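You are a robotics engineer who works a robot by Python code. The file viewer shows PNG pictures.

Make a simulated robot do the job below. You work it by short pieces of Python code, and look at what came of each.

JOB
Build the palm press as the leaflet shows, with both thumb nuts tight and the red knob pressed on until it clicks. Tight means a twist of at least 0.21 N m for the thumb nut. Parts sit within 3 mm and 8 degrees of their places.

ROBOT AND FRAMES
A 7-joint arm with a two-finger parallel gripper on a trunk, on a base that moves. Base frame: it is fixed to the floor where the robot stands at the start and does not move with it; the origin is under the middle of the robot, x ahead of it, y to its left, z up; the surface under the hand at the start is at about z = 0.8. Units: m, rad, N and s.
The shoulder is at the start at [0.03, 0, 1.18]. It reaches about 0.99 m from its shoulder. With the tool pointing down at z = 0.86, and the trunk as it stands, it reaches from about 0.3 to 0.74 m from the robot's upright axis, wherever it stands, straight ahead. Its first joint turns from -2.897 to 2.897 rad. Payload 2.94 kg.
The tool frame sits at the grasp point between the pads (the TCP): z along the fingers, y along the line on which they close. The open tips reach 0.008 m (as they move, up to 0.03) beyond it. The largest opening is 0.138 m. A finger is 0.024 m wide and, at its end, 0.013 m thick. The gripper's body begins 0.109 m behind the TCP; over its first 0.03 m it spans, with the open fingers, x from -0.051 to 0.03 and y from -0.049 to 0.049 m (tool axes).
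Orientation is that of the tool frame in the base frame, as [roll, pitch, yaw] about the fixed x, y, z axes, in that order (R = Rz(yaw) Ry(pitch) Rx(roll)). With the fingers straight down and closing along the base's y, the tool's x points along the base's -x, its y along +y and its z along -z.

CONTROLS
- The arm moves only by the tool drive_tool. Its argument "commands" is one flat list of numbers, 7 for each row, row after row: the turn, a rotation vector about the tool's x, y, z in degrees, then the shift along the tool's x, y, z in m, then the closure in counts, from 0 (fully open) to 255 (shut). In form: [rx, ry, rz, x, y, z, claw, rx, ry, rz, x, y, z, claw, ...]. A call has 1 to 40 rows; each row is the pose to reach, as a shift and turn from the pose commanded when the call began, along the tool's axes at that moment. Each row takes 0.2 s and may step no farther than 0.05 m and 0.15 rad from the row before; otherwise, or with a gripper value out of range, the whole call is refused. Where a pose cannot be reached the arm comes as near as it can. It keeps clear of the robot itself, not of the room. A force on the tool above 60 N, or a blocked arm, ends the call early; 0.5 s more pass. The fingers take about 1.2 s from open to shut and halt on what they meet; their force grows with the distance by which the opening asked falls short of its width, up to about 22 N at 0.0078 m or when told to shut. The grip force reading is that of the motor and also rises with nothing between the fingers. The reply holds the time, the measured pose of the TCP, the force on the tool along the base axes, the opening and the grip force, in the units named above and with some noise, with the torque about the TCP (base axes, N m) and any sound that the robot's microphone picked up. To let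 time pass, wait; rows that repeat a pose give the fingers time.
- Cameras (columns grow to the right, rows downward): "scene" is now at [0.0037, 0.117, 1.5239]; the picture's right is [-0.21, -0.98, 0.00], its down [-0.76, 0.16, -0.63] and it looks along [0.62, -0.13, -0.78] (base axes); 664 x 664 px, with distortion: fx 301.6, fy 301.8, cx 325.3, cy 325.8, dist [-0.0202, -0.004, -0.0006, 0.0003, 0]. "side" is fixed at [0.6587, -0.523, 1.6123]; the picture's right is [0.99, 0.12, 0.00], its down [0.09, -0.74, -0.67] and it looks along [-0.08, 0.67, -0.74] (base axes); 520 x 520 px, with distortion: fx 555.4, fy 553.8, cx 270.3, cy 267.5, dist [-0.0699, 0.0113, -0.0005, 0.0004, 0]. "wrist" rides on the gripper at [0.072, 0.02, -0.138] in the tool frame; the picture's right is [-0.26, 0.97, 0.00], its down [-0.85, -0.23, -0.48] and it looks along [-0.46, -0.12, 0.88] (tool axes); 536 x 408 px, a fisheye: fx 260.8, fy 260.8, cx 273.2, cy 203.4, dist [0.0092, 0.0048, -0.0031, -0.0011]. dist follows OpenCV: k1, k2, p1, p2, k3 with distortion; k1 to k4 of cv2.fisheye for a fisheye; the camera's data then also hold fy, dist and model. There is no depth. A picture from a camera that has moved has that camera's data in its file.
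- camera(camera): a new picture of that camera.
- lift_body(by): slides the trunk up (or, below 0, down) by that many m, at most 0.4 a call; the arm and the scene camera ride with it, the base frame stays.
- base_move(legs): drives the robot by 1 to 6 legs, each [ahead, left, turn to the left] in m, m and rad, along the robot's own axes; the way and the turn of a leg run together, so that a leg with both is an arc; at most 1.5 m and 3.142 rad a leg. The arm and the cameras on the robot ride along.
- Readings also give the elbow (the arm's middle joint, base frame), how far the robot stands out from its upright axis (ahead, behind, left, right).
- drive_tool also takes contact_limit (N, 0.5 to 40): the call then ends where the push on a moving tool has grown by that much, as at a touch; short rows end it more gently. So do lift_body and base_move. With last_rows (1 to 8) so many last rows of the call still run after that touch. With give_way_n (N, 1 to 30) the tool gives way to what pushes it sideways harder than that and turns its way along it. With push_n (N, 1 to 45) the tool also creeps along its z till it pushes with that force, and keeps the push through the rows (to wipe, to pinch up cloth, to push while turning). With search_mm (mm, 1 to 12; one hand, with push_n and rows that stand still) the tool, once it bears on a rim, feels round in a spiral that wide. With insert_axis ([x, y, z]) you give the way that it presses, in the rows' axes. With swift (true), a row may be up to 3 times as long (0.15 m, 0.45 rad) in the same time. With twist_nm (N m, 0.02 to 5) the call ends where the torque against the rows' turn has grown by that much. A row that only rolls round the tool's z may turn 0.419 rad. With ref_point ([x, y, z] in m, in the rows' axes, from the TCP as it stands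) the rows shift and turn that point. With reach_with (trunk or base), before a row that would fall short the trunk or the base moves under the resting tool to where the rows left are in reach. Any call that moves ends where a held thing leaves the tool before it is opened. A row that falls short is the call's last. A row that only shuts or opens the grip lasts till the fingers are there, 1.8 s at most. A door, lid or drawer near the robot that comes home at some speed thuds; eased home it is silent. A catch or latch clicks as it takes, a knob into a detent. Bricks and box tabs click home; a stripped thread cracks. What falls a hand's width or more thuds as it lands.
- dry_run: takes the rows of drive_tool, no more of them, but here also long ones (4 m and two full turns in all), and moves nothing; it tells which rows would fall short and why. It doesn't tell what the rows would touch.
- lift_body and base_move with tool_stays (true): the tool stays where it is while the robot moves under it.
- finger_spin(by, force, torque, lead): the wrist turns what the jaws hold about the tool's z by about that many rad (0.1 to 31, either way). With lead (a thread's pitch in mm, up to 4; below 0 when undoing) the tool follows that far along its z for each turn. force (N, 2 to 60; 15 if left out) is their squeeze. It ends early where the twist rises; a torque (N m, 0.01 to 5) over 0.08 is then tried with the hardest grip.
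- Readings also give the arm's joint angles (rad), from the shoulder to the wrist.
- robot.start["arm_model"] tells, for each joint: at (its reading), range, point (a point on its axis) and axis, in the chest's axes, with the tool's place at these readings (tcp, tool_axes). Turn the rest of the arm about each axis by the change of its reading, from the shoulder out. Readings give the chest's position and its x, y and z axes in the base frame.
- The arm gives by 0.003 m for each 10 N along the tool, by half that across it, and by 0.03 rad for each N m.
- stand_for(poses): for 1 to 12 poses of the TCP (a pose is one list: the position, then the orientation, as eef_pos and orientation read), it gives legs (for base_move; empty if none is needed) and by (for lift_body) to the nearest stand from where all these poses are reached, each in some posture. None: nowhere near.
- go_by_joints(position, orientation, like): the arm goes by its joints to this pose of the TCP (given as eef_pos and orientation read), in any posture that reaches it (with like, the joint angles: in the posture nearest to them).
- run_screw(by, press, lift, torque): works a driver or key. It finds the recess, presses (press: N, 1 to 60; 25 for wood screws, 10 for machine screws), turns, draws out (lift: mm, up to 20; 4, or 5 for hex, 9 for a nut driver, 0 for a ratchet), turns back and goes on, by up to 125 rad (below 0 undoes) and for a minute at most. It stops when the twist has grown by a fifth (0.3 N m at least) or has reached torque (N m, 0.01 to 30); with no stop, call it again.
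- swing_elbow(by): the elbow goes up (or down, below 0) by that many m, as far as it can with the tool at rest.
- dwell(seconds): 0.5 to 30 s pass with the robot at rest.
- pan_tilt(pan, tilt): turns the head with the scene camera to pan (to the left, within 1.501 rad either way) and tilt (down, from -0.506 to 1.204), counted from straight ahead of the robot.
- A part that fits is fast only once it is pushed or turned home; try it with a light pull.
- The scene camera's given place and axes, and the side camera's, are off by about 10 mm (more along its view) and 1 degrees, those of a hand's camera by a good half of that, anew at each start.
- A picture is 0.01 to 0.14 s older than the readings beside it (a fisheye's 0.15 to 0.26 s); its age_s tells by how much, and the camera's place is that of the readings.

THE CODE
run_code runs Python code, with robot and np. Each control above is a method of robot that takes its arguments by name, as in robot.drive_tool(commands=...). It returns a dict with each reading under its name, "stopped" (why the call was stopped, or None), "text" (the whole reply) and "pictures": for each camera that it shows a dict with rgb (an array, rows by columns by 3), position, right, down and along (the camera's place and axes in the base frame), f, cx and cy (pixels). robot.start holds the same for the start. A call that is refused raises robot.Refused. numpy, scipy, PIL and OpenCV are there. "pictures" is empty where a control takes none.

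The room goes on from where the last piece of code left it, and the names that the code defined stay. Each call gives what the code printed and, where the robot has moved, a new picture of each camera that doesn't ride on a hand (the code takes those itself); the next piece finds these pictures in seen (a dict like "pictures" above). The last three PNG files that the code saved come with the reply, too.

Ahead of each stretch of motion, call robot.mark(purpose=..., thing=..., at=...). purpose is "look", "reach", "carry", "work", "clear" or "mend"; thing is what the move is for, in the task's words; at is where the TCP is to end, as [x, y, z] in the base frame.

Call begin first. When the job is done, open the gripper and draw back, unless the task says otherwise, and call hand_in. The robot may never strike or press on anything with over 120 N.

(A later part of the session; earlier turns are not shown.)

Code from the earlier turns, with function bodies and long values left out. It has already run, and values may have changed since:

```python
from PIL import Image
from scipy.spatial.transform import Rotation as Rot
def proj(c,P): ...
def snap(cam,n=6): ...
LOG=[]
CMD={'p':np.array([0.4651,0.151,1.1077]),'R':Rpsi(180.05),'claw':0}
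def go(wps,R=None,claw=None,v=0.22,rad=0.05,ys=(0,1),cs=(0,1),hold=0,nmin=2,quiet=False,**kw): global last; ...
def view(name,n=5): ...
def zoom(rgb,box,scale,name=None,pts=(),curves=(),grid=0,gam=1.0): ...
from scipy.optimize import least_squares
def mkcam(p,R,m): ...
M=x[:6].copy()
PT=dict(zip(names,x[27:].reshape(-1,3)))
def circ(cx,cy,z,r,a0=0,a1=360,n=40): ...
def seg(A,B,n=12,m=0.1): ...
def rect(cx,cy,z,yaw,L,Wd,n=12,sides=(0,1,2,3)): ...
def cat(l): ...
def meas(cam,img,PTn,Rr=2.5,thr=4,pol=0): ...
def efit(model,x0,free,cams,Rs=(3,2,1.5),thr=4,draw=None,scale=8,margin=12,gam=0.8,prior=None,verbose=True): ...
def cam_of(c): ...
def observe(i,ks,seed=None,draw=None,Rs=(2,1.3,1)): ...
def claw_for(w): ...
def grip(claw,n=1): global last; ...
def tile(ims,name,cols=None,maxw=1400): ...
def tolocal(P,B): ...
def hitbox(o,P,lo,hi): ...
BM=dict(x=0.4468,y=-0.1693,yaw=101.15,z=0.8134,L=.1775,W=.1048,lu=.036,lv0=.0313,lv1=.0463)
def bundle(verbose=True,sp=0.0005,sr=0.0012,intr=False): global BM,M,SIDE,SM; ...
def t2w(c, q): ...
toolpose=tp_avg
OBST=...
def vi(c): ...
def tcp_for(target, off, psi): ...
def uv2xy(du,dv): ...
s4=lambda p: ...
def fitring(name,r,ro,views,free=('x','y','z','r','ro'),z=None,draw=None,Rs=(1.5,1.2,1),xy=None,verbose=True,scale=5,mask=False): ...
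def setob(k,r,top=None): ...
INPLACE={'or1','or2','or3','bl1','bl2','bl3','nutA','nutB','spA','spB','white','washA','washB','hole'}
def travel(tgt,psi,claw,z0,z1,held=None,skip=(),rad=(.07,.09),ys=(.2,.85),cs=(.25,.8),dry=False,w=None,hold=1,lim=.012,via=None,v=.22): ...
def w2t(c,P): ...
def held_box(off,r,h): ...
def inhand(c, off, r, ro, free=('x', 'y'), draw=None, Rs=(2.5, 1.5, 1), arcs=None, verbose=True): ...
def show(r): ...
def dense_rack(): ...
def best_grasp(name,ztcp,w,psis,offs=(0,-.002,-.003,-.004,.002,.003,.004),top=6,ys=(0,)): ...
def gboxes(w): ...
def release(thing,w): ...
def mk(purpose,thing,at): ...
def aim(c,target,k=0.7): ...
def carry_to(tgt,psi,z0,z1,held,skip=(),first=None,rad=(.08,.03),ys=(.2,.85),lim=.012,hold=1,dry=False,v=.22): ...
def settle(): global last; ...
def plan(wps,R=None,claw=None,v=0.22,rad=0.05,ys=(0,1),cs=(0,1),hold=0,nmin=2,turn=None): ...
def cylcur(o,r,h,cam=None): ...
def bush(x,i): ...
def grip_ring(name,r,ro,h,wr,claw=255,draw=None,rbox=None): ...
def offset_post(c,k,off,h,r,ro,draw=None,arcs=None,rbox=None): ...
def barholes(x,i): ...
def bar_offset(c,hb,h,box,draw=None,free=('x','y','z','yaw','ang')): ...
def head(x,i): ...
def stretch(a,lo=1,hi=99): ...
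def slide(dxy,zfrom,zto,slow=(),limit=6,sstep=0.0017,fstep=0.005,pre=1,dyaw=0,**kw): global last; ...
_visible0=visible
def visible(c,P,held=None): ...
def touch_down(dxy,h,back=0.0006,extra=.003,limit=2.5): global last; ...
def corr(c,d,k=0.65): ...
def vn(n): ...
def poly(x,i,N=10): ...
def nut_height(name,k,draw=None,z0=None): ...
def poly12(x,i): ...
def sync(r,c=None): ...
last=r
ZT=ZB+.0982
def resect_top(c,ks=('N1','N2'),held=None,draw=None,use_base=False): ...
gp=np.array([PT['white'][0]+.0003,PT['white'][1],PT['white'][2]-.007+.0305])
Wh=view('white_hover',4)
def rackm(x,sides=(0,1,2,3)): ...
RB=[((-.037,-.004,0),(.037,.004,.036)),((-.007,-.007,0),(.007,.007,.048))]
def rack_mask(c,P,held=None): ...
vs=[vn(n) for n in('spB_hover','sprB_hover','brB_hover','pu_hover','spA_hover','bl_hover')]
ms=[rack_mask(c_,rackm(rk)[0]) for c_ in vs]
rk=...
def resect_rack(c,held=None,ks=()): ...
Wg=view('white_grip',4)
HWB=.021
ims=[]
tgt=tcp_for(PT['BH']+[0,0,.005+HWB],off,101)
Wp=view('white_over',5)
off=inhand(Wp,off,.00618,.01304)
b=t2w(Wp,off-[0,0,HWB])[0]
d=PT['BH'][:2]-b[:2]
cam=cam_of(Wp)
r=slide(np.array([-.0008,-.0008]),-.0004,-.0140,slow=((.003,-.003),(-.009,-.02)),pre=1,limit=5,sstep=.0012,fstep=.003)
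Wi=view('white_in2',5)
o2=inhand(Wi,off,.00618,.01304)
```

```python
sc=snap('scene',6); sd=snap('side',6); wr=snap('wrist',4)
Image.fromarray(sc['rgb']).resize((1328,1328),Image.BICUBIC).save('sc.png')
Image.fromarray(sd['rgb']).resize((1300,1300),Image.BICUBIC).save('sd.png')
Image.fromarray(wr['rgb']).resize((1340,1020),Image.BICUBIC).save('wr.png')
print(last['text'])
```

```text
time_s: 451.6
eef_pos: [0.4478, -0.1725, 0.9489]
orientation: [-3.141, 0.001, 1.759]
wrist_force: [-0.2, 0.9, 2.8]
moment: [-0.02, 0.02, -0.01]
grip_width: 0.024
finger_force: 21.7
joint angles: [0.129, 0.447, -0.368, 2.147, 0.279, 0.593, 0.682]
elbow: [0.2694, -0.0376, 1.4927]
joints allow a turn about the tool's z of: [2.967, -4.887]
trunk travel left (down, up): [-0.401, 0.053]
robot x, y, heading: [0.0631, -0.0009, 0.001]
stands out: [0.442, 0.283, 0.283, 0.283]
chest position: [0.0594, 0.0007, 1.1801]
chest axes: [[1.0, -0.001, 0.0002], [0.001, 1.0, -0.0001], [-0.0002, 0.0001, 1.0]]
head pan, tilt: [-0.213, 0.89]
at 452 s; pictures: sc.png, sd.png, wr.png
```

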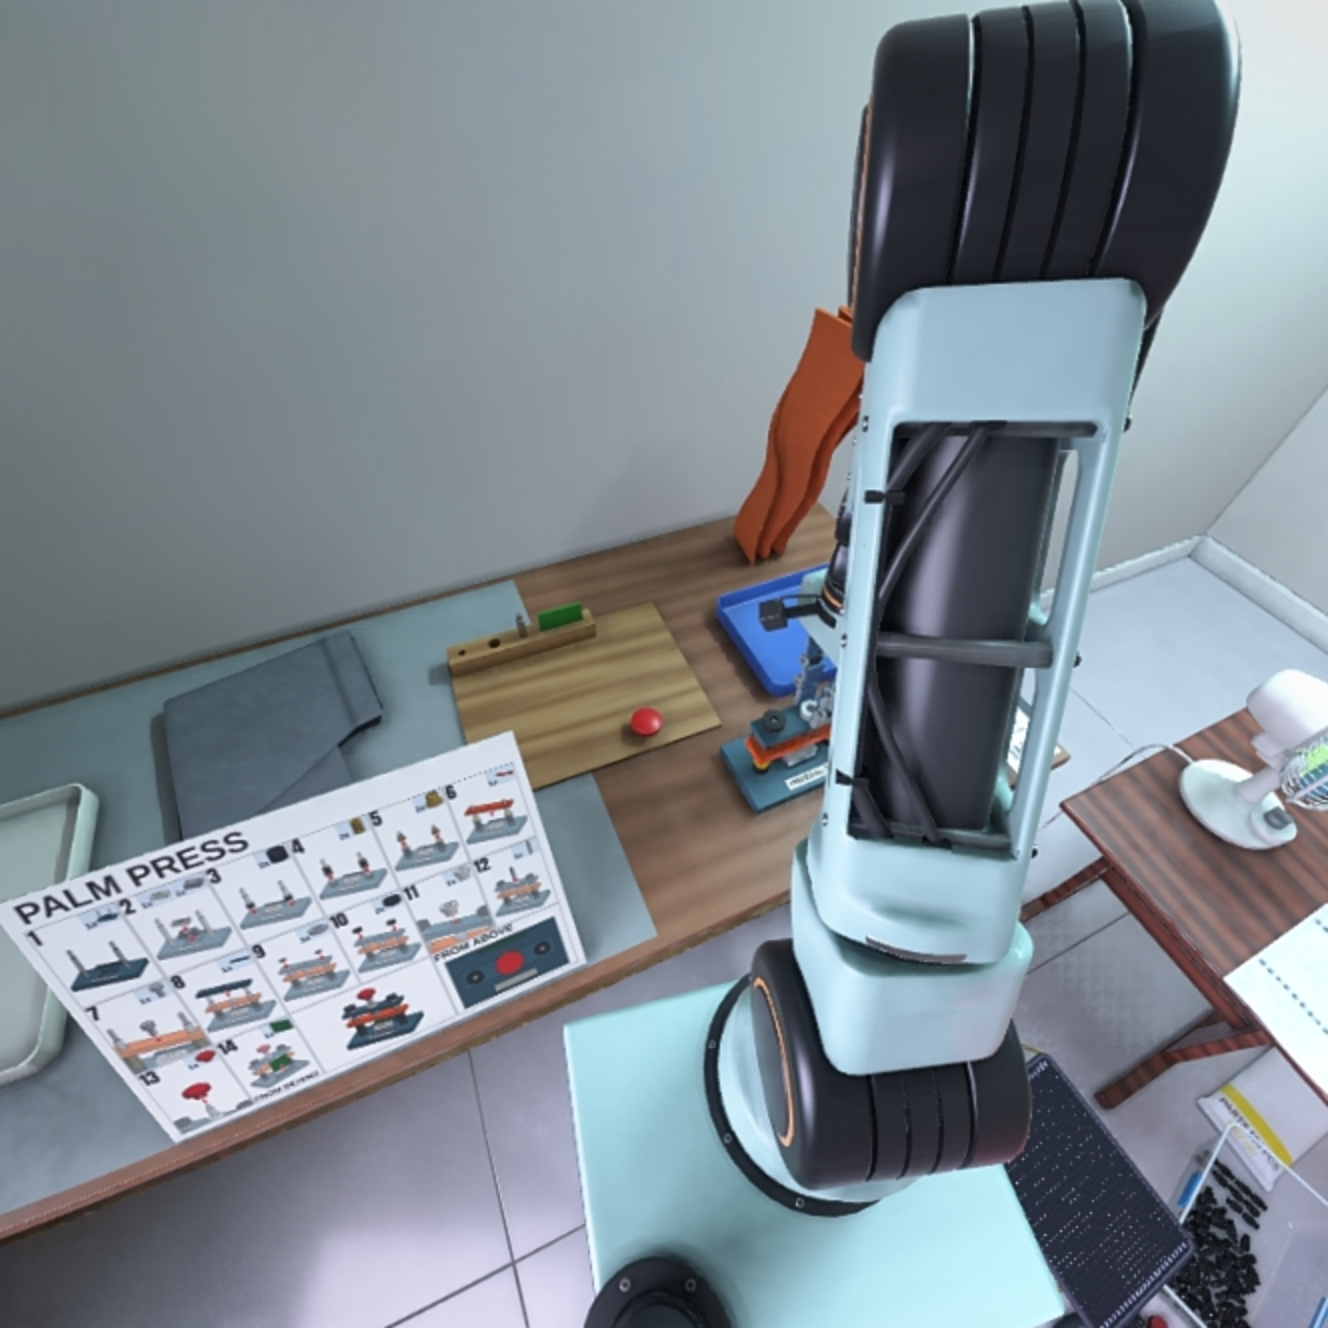

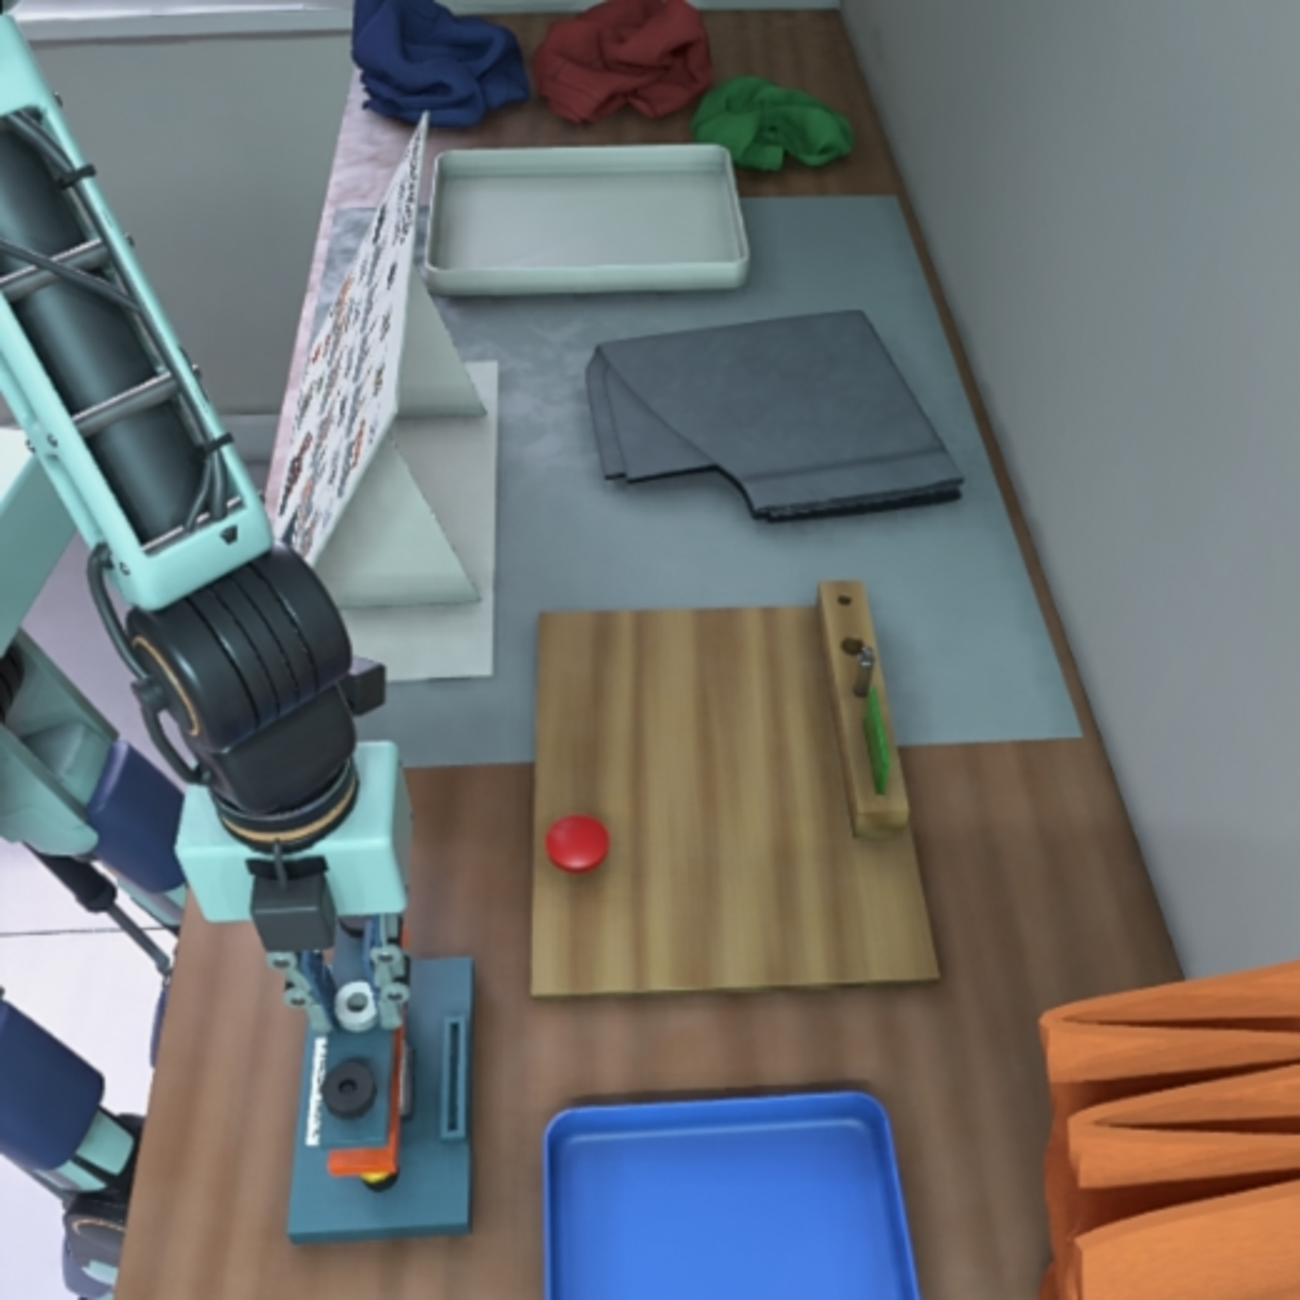

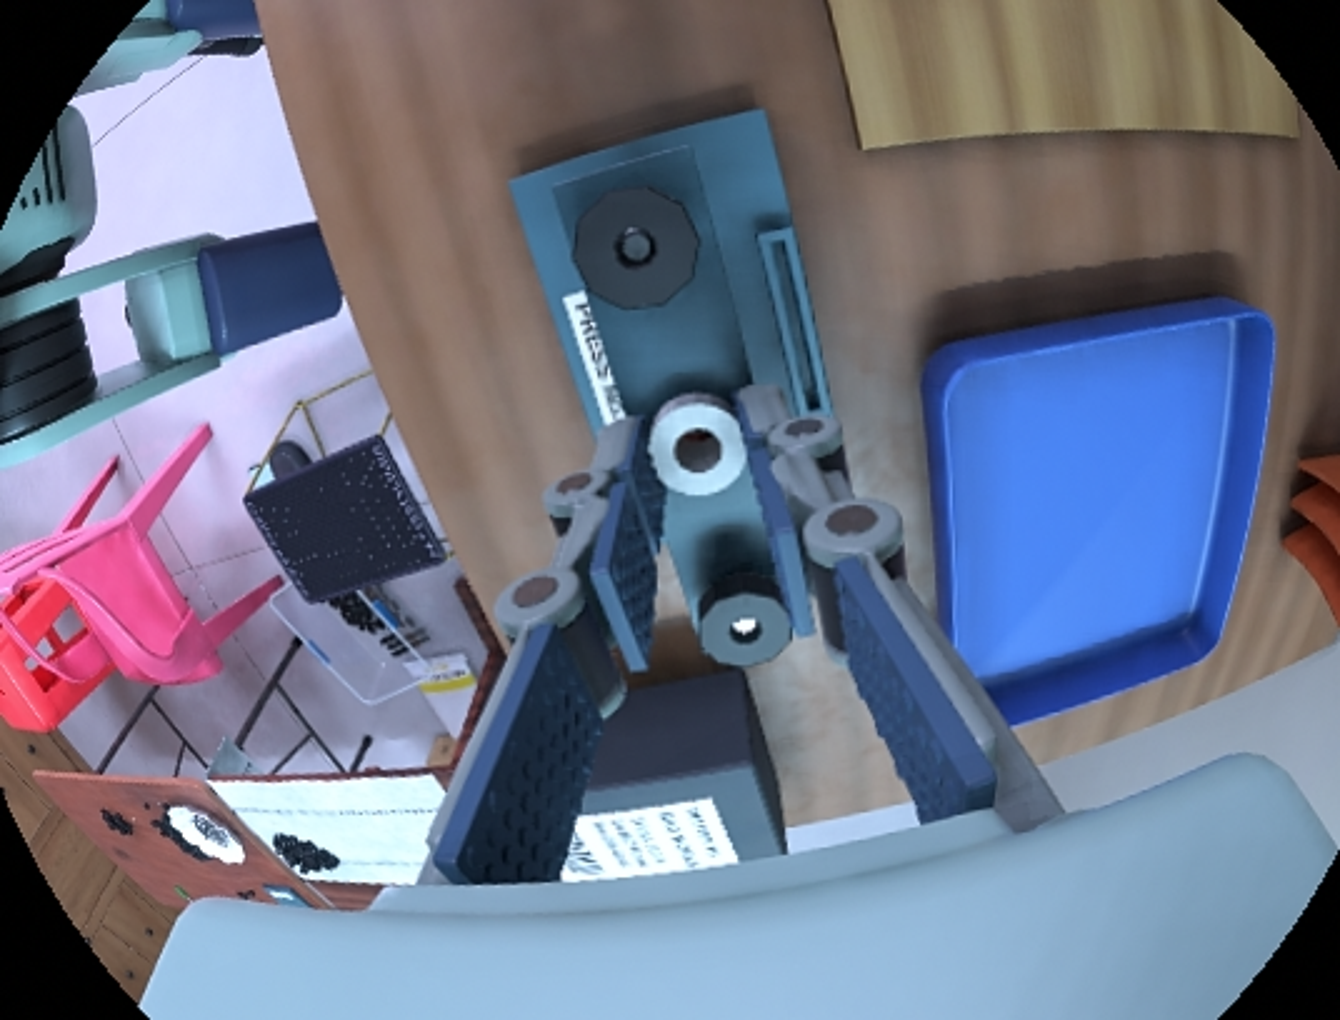

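```python
sc=snap('scene',24)
a=zoom(sc['rgb'],(60,490,225,580),8)
b=zoom(sc['rgb'],(200,410,300,510),8)
Image.fromarray(a).save('l1.png'); Image.fromarray(b).save('l2.png')
ims=[]
for n in ['waB_hover','sprB_hover','pu_hover','spB_hover','white_hover','spA_hover','nutA_hover','nutB_hover']:
    c=vn(n); cam=cam_of(c); uv=proj(cam,PT['rod']-[0,0,.02])[0]
    print(n,np.round(uv),np.round(np.linalg.norm(np.array(cam['position'])-PT['rod']),3),np.round(np.array(cam['position'])-PT['rod'],3))
    if 0<uv[0]<536 and 0<uv[1]<408:
        ims.append(zoom(c['rgb'],(uv[0]-45,uv[1]-45,uv[0]+45,uv[1]+45),5,gam=.8))
tile(ims,'rodv.png',cols=4,maxw=1800)
```

```text
waB_hover [141. 258.] 0.197 [-0.034 -0.155  0.118]
sprB_hover [400. 199.] 0.181 [-0.088 -0.084  0.133]
pu_hover [241.  33.] 0.145 [-0.017  0.026  0.142]
spB_hover [363. 294.] 0.225 [-0.049 -0.18   0.126]
white_hover [366.  -4.] 0.138 [-0.051 -0.042  0.121]
spA_hover [ 91. 281.] 0.261 [-0.18  -0.147  0.119]
nutA_hover [ 46. 237.] 0.25 [-0.199 -0.101  0.113]
nutB_hover [208. 379.] 0.346 [-0.148 -0.292  0.112]
at 452 s; pictures: l1.png, l2.png, rodv.png
```

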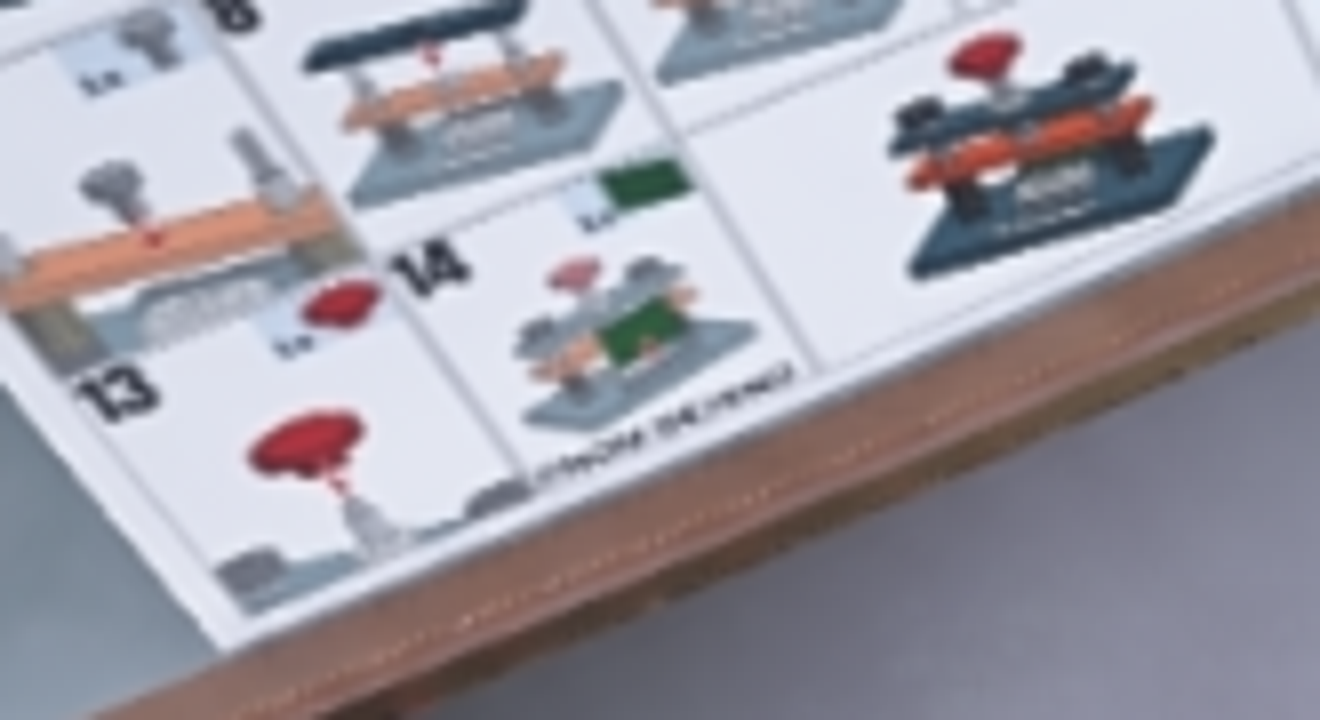

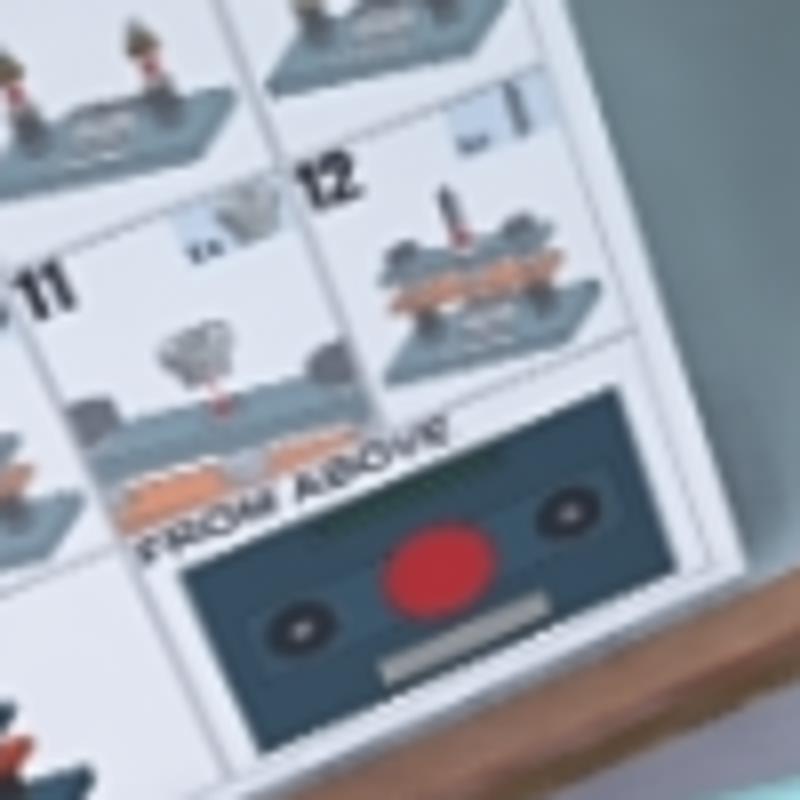

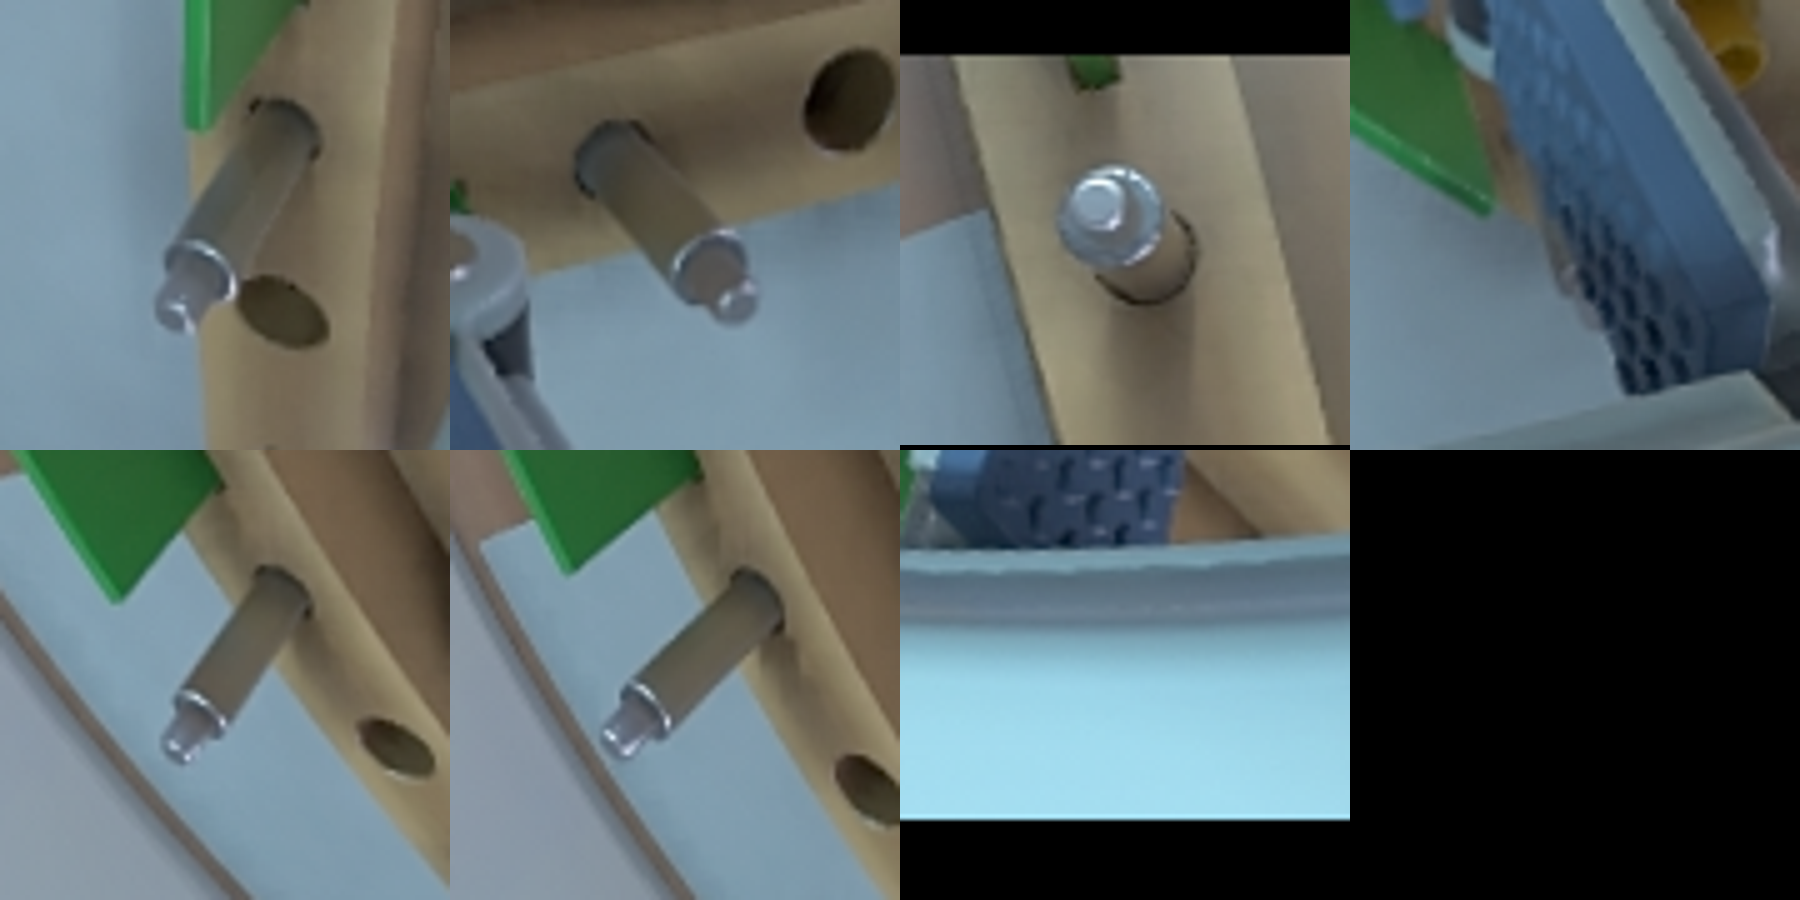

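```python
def sil(cam,A,B,r,n=10,m=.08):
    A=np.array(A,float);B=np.array(B,float); ax=(B-A)/np.linalg.norm(B-A); d=np.array(cam['position'])-(A+B)/2; d-=ax*(d@ax); D=np.linalg.norm(d); d/=D
    s=np.cross(ax,d); k=r/D; o=[]
    for sg in(1,-1):
        off=r*(k*d+sg*np.sqrt(max(1-k*k,0))*s); o.append(seg(A+off,B+off,n,m))
    return o
def arc_far(cam,x,y,z,r,half=70,n=12,near=False):
    d=np.array(cam['position'])[:2]-[x,y]; a=np.degrees(np.arctan2(d[1],d[0]))+(0 if near else 180)
    return circ(x,y,z,r,a-half,a+half,n)
RV=[vn(n) for n in['waB_hover','sprB_hover','spA_hover','nutA_hover','pu_hover']]
for c in RV: print(c['name'],c.get('dp'))
cams=[(cam_of(c),c) for c in RV]
def rodm(x,i):
    cam=cams[i][0]; l=[]
    if i<4:
        l+=sil(cam,[x['x0'],x['y0'],.840],[x['x'],x['y'],x['zs']-.002],x['r'])
        l+=[arc_far(cam,x['x'],x['y'],x['zt'],x['rt'],60,8)]
    else:
        l+=[circ(x['x'],x['y'],x['zs'],x['r'],n=24)]
    return cat(l)
xr=efit(rodm,dict(x=.7255,y=.172,x0=.7255,y0=.172,zs=.875,zt=.8835,r=.0058,rt=.003),['x','y','x0','y0','zt','r'],cams,Rs=(2.5,1.5,1),draw='rodfit.png',scale=7)
```

```text
waB_hover [-0.00055044 -0.00016369  0.00043246  0.00001379 -0.00003721  0.00046246]
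sprB_hover [-0.00168777 -0.00026118 -0.00009065 -0.00006161  0.00007089 -0.0004603 ]
spA_hover [ 0.00033947 -0.00015423  0.00024224 -0.00011841 -0.00019218  0.0003869 ]
nutA_hover [-0.00031144 -0.00186643  0.00089563 -0.0004065  -0.00003425  0.000341  ]
pu_hover [ 0.00019836  0.00076943  0.0002186   0.00013005  0.00004222 -0.0003747 ]
{'x': 0.72681, 'y': 0.17272, 'x0': 0.72595, 'y0': 0.17202, 'zs': 0.875, 'zt': 0.88325, 'r': 0.00587, 'rt': 0.003} mad px 0.09 n 130
at 452 s; pictures: rodfit.png
```

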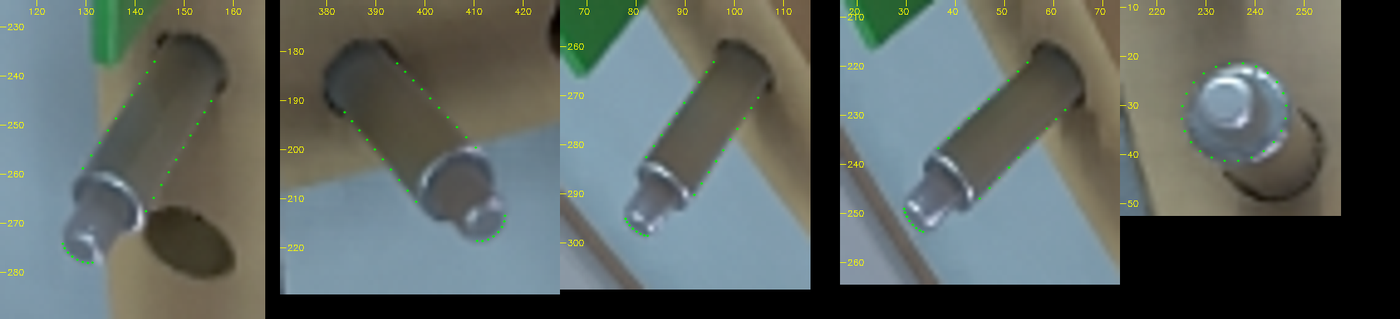

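```python
release('white bushing',.036)
c=view('white_rel'); resect_top(c)
PT['WB']=np.array([*(PT['BH'][:2]+uv2xy(-.00047,0)[:2]),ZT+.0100])
x=fitring('WB',.00618,.01304,[c],free=('x','y','z'),draw='wb.png',scale=9)
print('bore local',tolocal(np.array([x['x'],x['y'],x['z']]),BM)[0]*1e3)
PT['WB']=np.array([x['x'],x['y'],x['z']])
OBST['wb']=np.vstack([circ(*PT['WB'][:2],z,.0132,n=12)[0] for z in(ZT,ZT+.005,ZT+.010)])
PT['rod']=np.array([.7266,.1726,.8833])
tgt=[.7264,.1724,.924]
CMD['p'][2]=last['eef_pos'][2]
travel(tgt,101,claw_for(.036),.985,.975,dry=True)
```

```text
t 452.1 pos [0.4483, -0.172, 0.9481] ori [-3.141, 0.001, 1.759] F [0.0, 0.3, 2.5] M [0.03, -0.02, 0.03] w 0.0366 gf 0.1 stop None
  >> mean force: [-0.13, 0.16, 3.37]
top resect dp [-0.2 -0.1  1.6 -0.1 -0.  -0.1] tcp local [ -1.22  -0.18 131.57] tcp-cmd [-0.2  1.1  3.3] res px [ 0.01 -0.04 -0.01  0.06]
WB {'x': 0.44706, 'y': -0.17158, 'z': 0.92695, 'r': 0.00618, 'ro': 0.01304} mad px 0.103 n 72
bore local [ -0.46627958  -0.15676708 109.28627763]
near: {'top': (np.float64(2.7), 0.0), 'wb': (np.float64(4.4), 1.0)} rows 16
at 452 s; pictures: scene, side, wb.png
```

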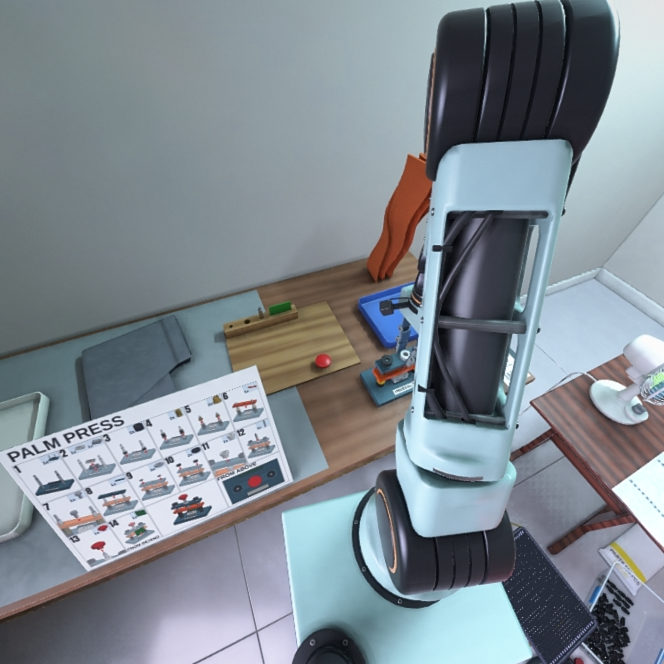

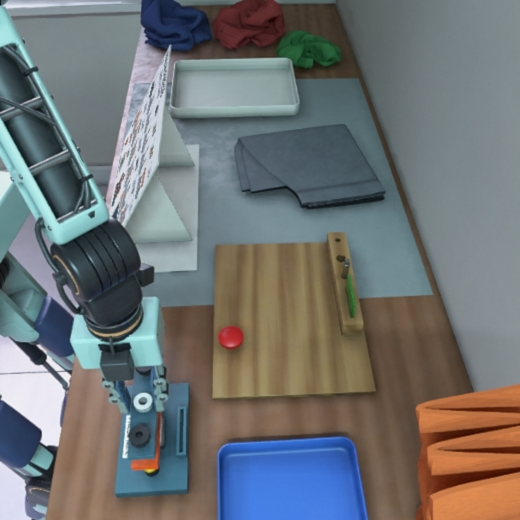

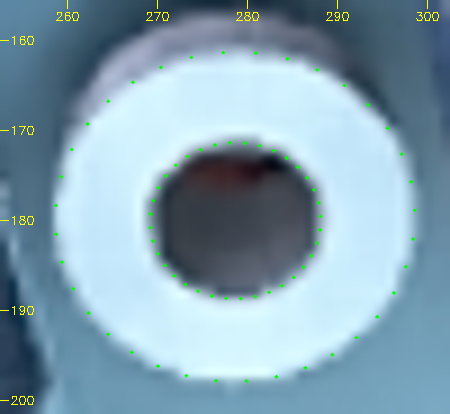

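```python
for l in LOG[-12:]:
    print(l['time_s'],l['eef_pos'],l['wrist_force'],l.get('mean force'),l['grip_width'],(l['stopped'] or '')[:90])
c=vn('white_rel'); cam=cam_of(c)
uv=proj(cam,PT['WB'])[0]
cur=[(proj(cam,circ(*PT['WB'][:2],z,.01304,n=60)[0]),col) for z,col in((ZT,(255,0,0)),(ZT+.003,(255,255,0)))]
box=(uv[0]-55,uv[1]-45,uv[0]+55,uv[1]+40)
a=zoom(c['rgb'],box,8,gam=.7); b=zoom(c['rgb'],box,8,gam=.7,curves=cur)
tile([a,b],'wb2.png',maxw=1800)
sd=snap('side',12); uv=proj(SIDE,PT['WB'])[0]
box=(uv[0]-28,uv[1]-22,uv[0]+28,uv[1]+28)
cur=[(proj(SIDE,circ(*PT['WB'][:2],z,.01304,n=60)[0]),col) for z,col in((ZT,(255,0,0)),(PT['WB'][2],(0,255,0)))]
tile([zoom(sd['rgb'],box,14,gam=.8),zoom(sd['rgb'],box,14,gam=.8,curves=cur)],'wb3.png',maxw=1800)
print(gboxes(.0366))
```

```text
328.7 [0.5894, -0.0515, 0.8417] [-0.5, 0.2, -0.1] [0.25, -0.02, -0.03] 0.0267 
331.4 [0.4373, -0.1189, 0.9719] [-0.2, -0.9, -0.4] None 0.0267 
334.0 [0.4379, -0.1166, 0.9605] [0.1, 0.2, -0.7] None 0.0267 stopped in row 11: the force on the tool changed by as much as was asked; the commanded po
401.0 [0.4372, -0.1177, 0.9546] [0.5, -0.2, 0.0] [0.03, -0.15, 0.08] 0.0413 
439.4 [0.4369, -0.1181, 0.9543] [0.4, -0.3, 0.6] [-0.27, 0.1, -0.13] 0.0407 the twist at the wrist rose to the torque asked for
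442.5 [0.6732, 0.0599, 0.8696] [-0.3, 0.0, -0.5] None 0.037 
443.5 [0.6715, 0.0565, 0.8502] [0.4, -0.5, -0.2] None 0.037 
444.3 [0.6716, 0.0566, 0.8503] [-0.1, 0.5, -0.3] [-0.03, -0.04, 0.14] 0.024 
447.7 [0.4475, -0.1727, 0.9652] [0.2, 0.6, -0.2] None 0.024 
449.2 [0.449, -0.1711, 0.9601] [-0.4, 0.0, -0.3] None 0.024 stopped in row 5: the force on the tool changed by as much as was asked; the commanded pos
451.6 [0.4478, -0.1725, 0.9489] [-0.2, 0.9, 2.8] None 0.024 
452.1 [0.4483, -0.172, 0.9481] [0.0, 0.3, 2.5] [-0.13, 0.16, 3.37] 0.0366 
[((-0.0123, 0.0183, np.float64(0.014691666666666669)), (0.0123, 0.0318, np.float64(0.02969166666666667))), ((-0.0123, 0.0183, np.float64(0.0026916666666666686)), (0.0123, 0.0353, np.float64(0.014691666666666669))), ((-0.0142, 0.0183, np.float64(-0.03330833333333333)), (0.0142, 0.0413, np.float64(0.0026916666666666686))), ((-0.0145, 0.0183, np.float64(-0.05730833333333332)), (0.0145, 0.0453, np.float64(-0.03330833333333333))), ((-0.0145, 0.0183, -0.109), (0.0145, 0.052, np.float64(-0.05730833333333332))), ((-0.0123, -0.0318, np.float64(0.014691666666666669)), (0.0123, -0.0183, np.float64(0.02969166666666667))), ((-0.0123, -0.0353, np.float64(0.0026916666666666686)), (0.0123, -0.0183, np.float64(0.014691666666666669))), ((-0.0142, -0.0413, np.float64(-0.03330833333333333)), (0.0142, -0.0183, np.float64(0.0026916666666666686))), ((-0.0145, -0.0453, np.float64(-0.05730833333333332)), (0.0145, -0.0183, np.float64(-0.03330833333333333))), ((-0.0145, -0.052, -0.109), (0.0145, -0.0183, np.float64(-0.05730833333333332))), ((-0.051, -0.052, -0.25), (0.032, 0.052, -0.109)), ((0.03, -0.005, -0.175), (0.1, 0.045, -0.115))]
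at 452 s; pictures: wb2.png, wb3.png
```

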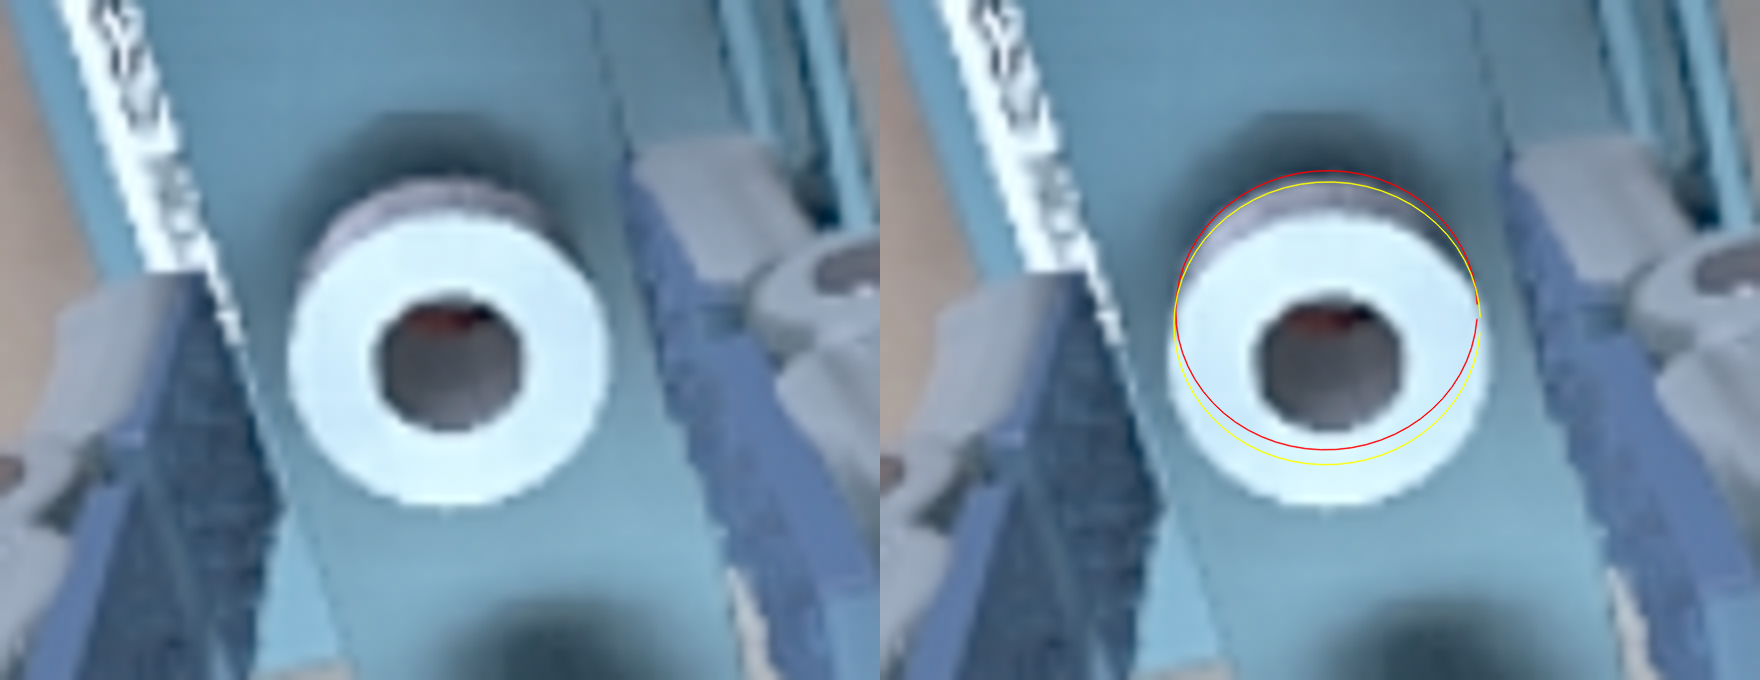

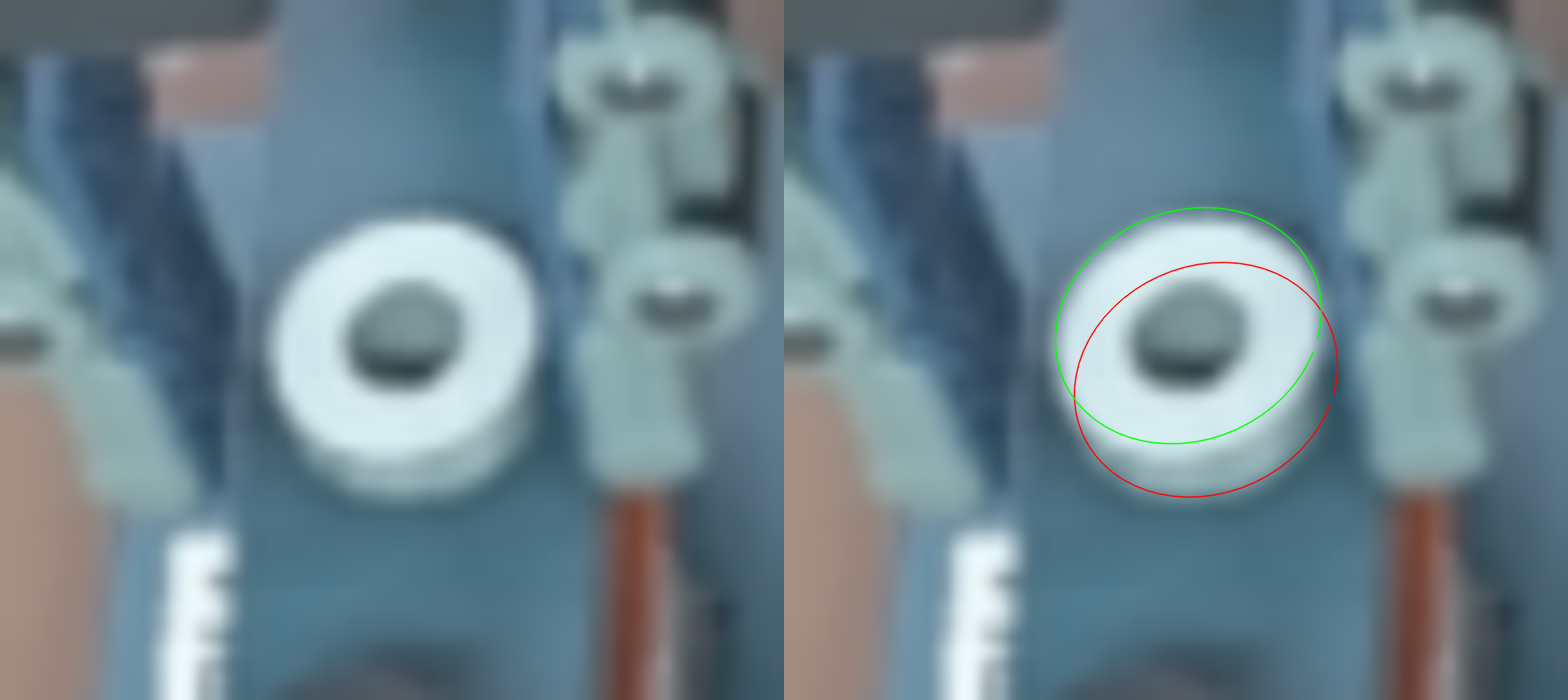

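```python
CMD['p'][2]=.9464
tgt=[.7264,.1724,.924]
mk('reach','plunger rod',[.7264,.1724,.8935])
r=travel(tgt,101,claw_for(.03),.99,.975,skip=('top',))
c=view('rod_hover'); resect_rack(c,ks=('hole',))
RV=[vn(n) for n in['waB_hover','sprB_hover','spA_hover','nutA_hover','rod_hover','pu_hover']]
cams=[(cam_of(c),c) for c in RV]
def rodm(x,i):
    cam=cams[i][0]; l=[]
    if i<5:
        l+=sil(cam,[x['x0'],x['y0'],.840],[x['x'],x['y'],x['zs']-.002],x['r'])
        l+=[arc_far(cam,x['x'],x['y'],x['zt'],x['rt'],60,8)]
    else:
        l+=[circ(x['x'],x['y'],x['zs'],x['r'],n=24)]
    return cat(l)
xr=efit(rodm,xr,['x','y','x0','y0','zt','r'],cams,Rs=(2.5,1.5,1),draw='rodfit.png',scale=7)
Image.fromarray(c['rgb']).resize((1340,1020),Image.BICUBIC).save('wr.png')
```

```text
near: {'wb': (np.float64(4.5), 1.0)} rows 16
t 455.7 pos [0.727, 0.1736, 0.9248] ori [3.141, 0.004, 1.763] F [-0.1, -0.4, -0.1] M [0.01, -0.04, -0.02] w 0.0294 gf 0.0 stop None
   n 17 meas-cmd mm [0.6 1.2 0.8] rot mrad [-3.8 -1.3  0.2]
rack resect dp [-0.7  1.5  0.7  0.2  0.1  0.5] tcp [0.7255 0.1751 0.9245] tcp-cmd [-0.9  2.7  0.5] n 93
{'x': 0.72677, 'y': 0.17269, 'x0': 0.72602, 'y0': 0.17208, 'zs': 0.875, 'zt': 0.8833, 'r': 0.00586, 'rt': 0.003} mad px 0.103 n 156
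at 456 s; pictures: scene, side, rodfit.png, wr.png
```

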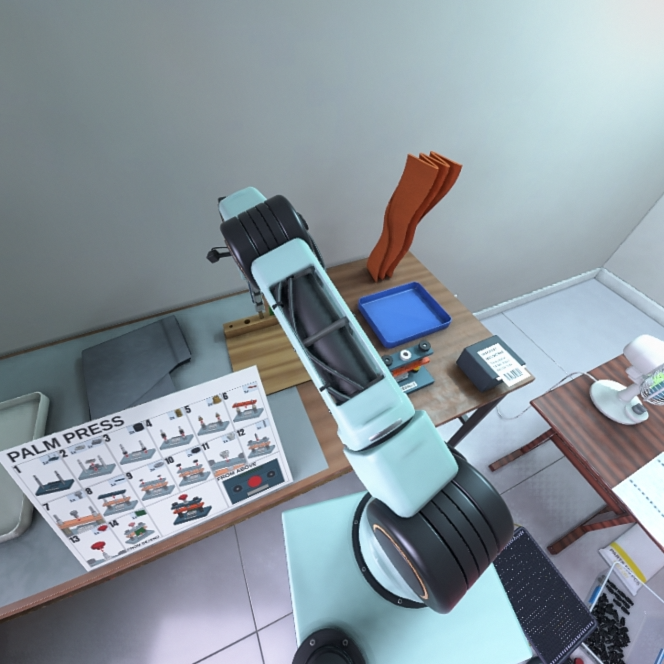

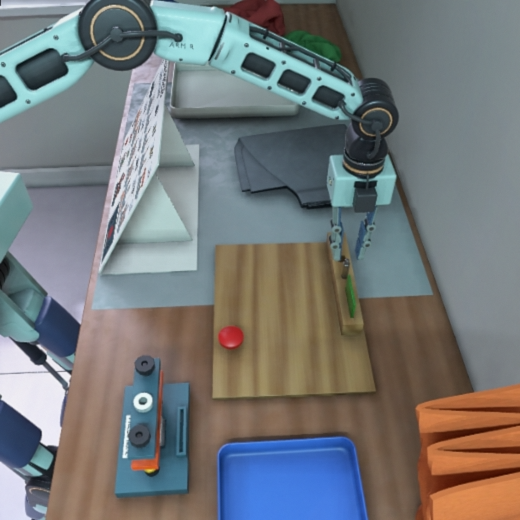

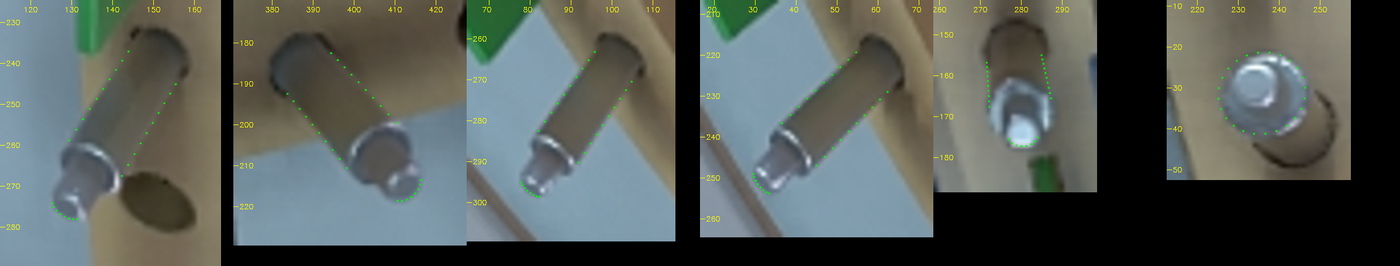

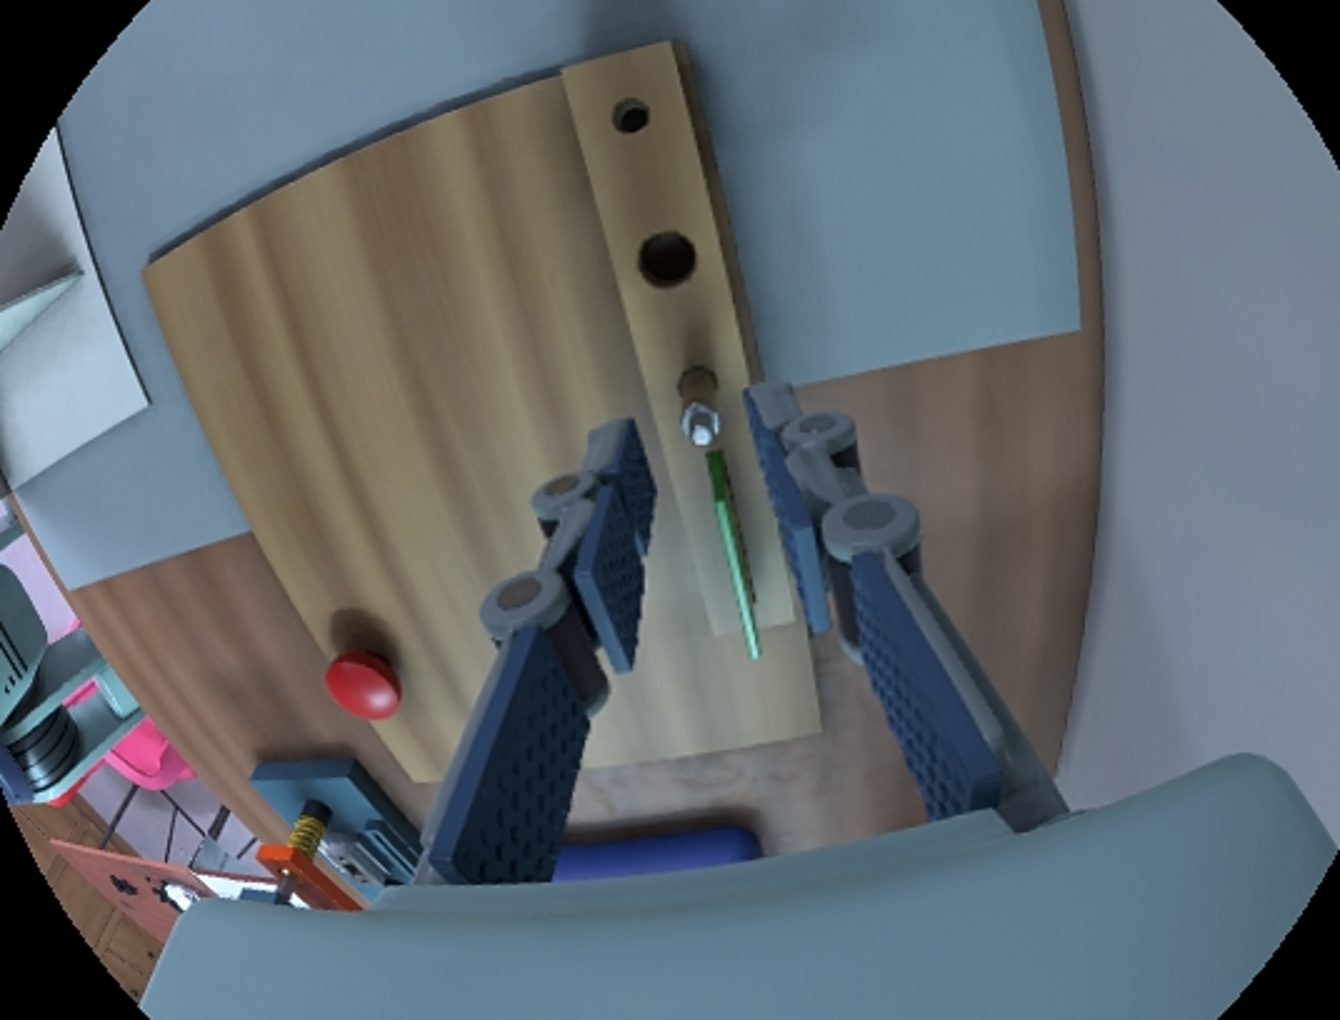

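```python
t=aim(c,[.7258,.1722,.8928],.75); print(t)
mk('reach','plunger rod',t)
r=go([t],claw=claw_for(.024),v=.1,hold=1)
c=view('rod_pre'); resect_rack(c,ks=('hole',))
print('rod in tool',w2t(c,[[xr['x'],xr['y'],.875],[xr['x0'],xr['y0'],.84]])*1e3)
```

```text
[0.72647158 0.17017238 0.89239974]
t 456.6 pos [0.728, 0.1716, 0.891] ori [3.141, 0.004, 1.765] F [0.4, 0.8, 1.1] M [0.01, -0.03, 0.0] w 0.0234 gf 0.1 stop None
   n 4 meas-cmd mm [ 1.5  1.4 -1.4] rot mrad [-3.8 -1.3  2.2]
rack resect dp [-0.9 -0.1  2.2  0.2  0.1  0.2] tcp [0.7263 0.1719 0.8933] tcp-cmd [-0.2  1.7  0.9] n 70
rod in tool [[  0.7656391   -0.64872933 -18.34228184]
 [  0.43525682   0.22605461 -53.34320532]]
at 457 s; pictures: scene, side
```

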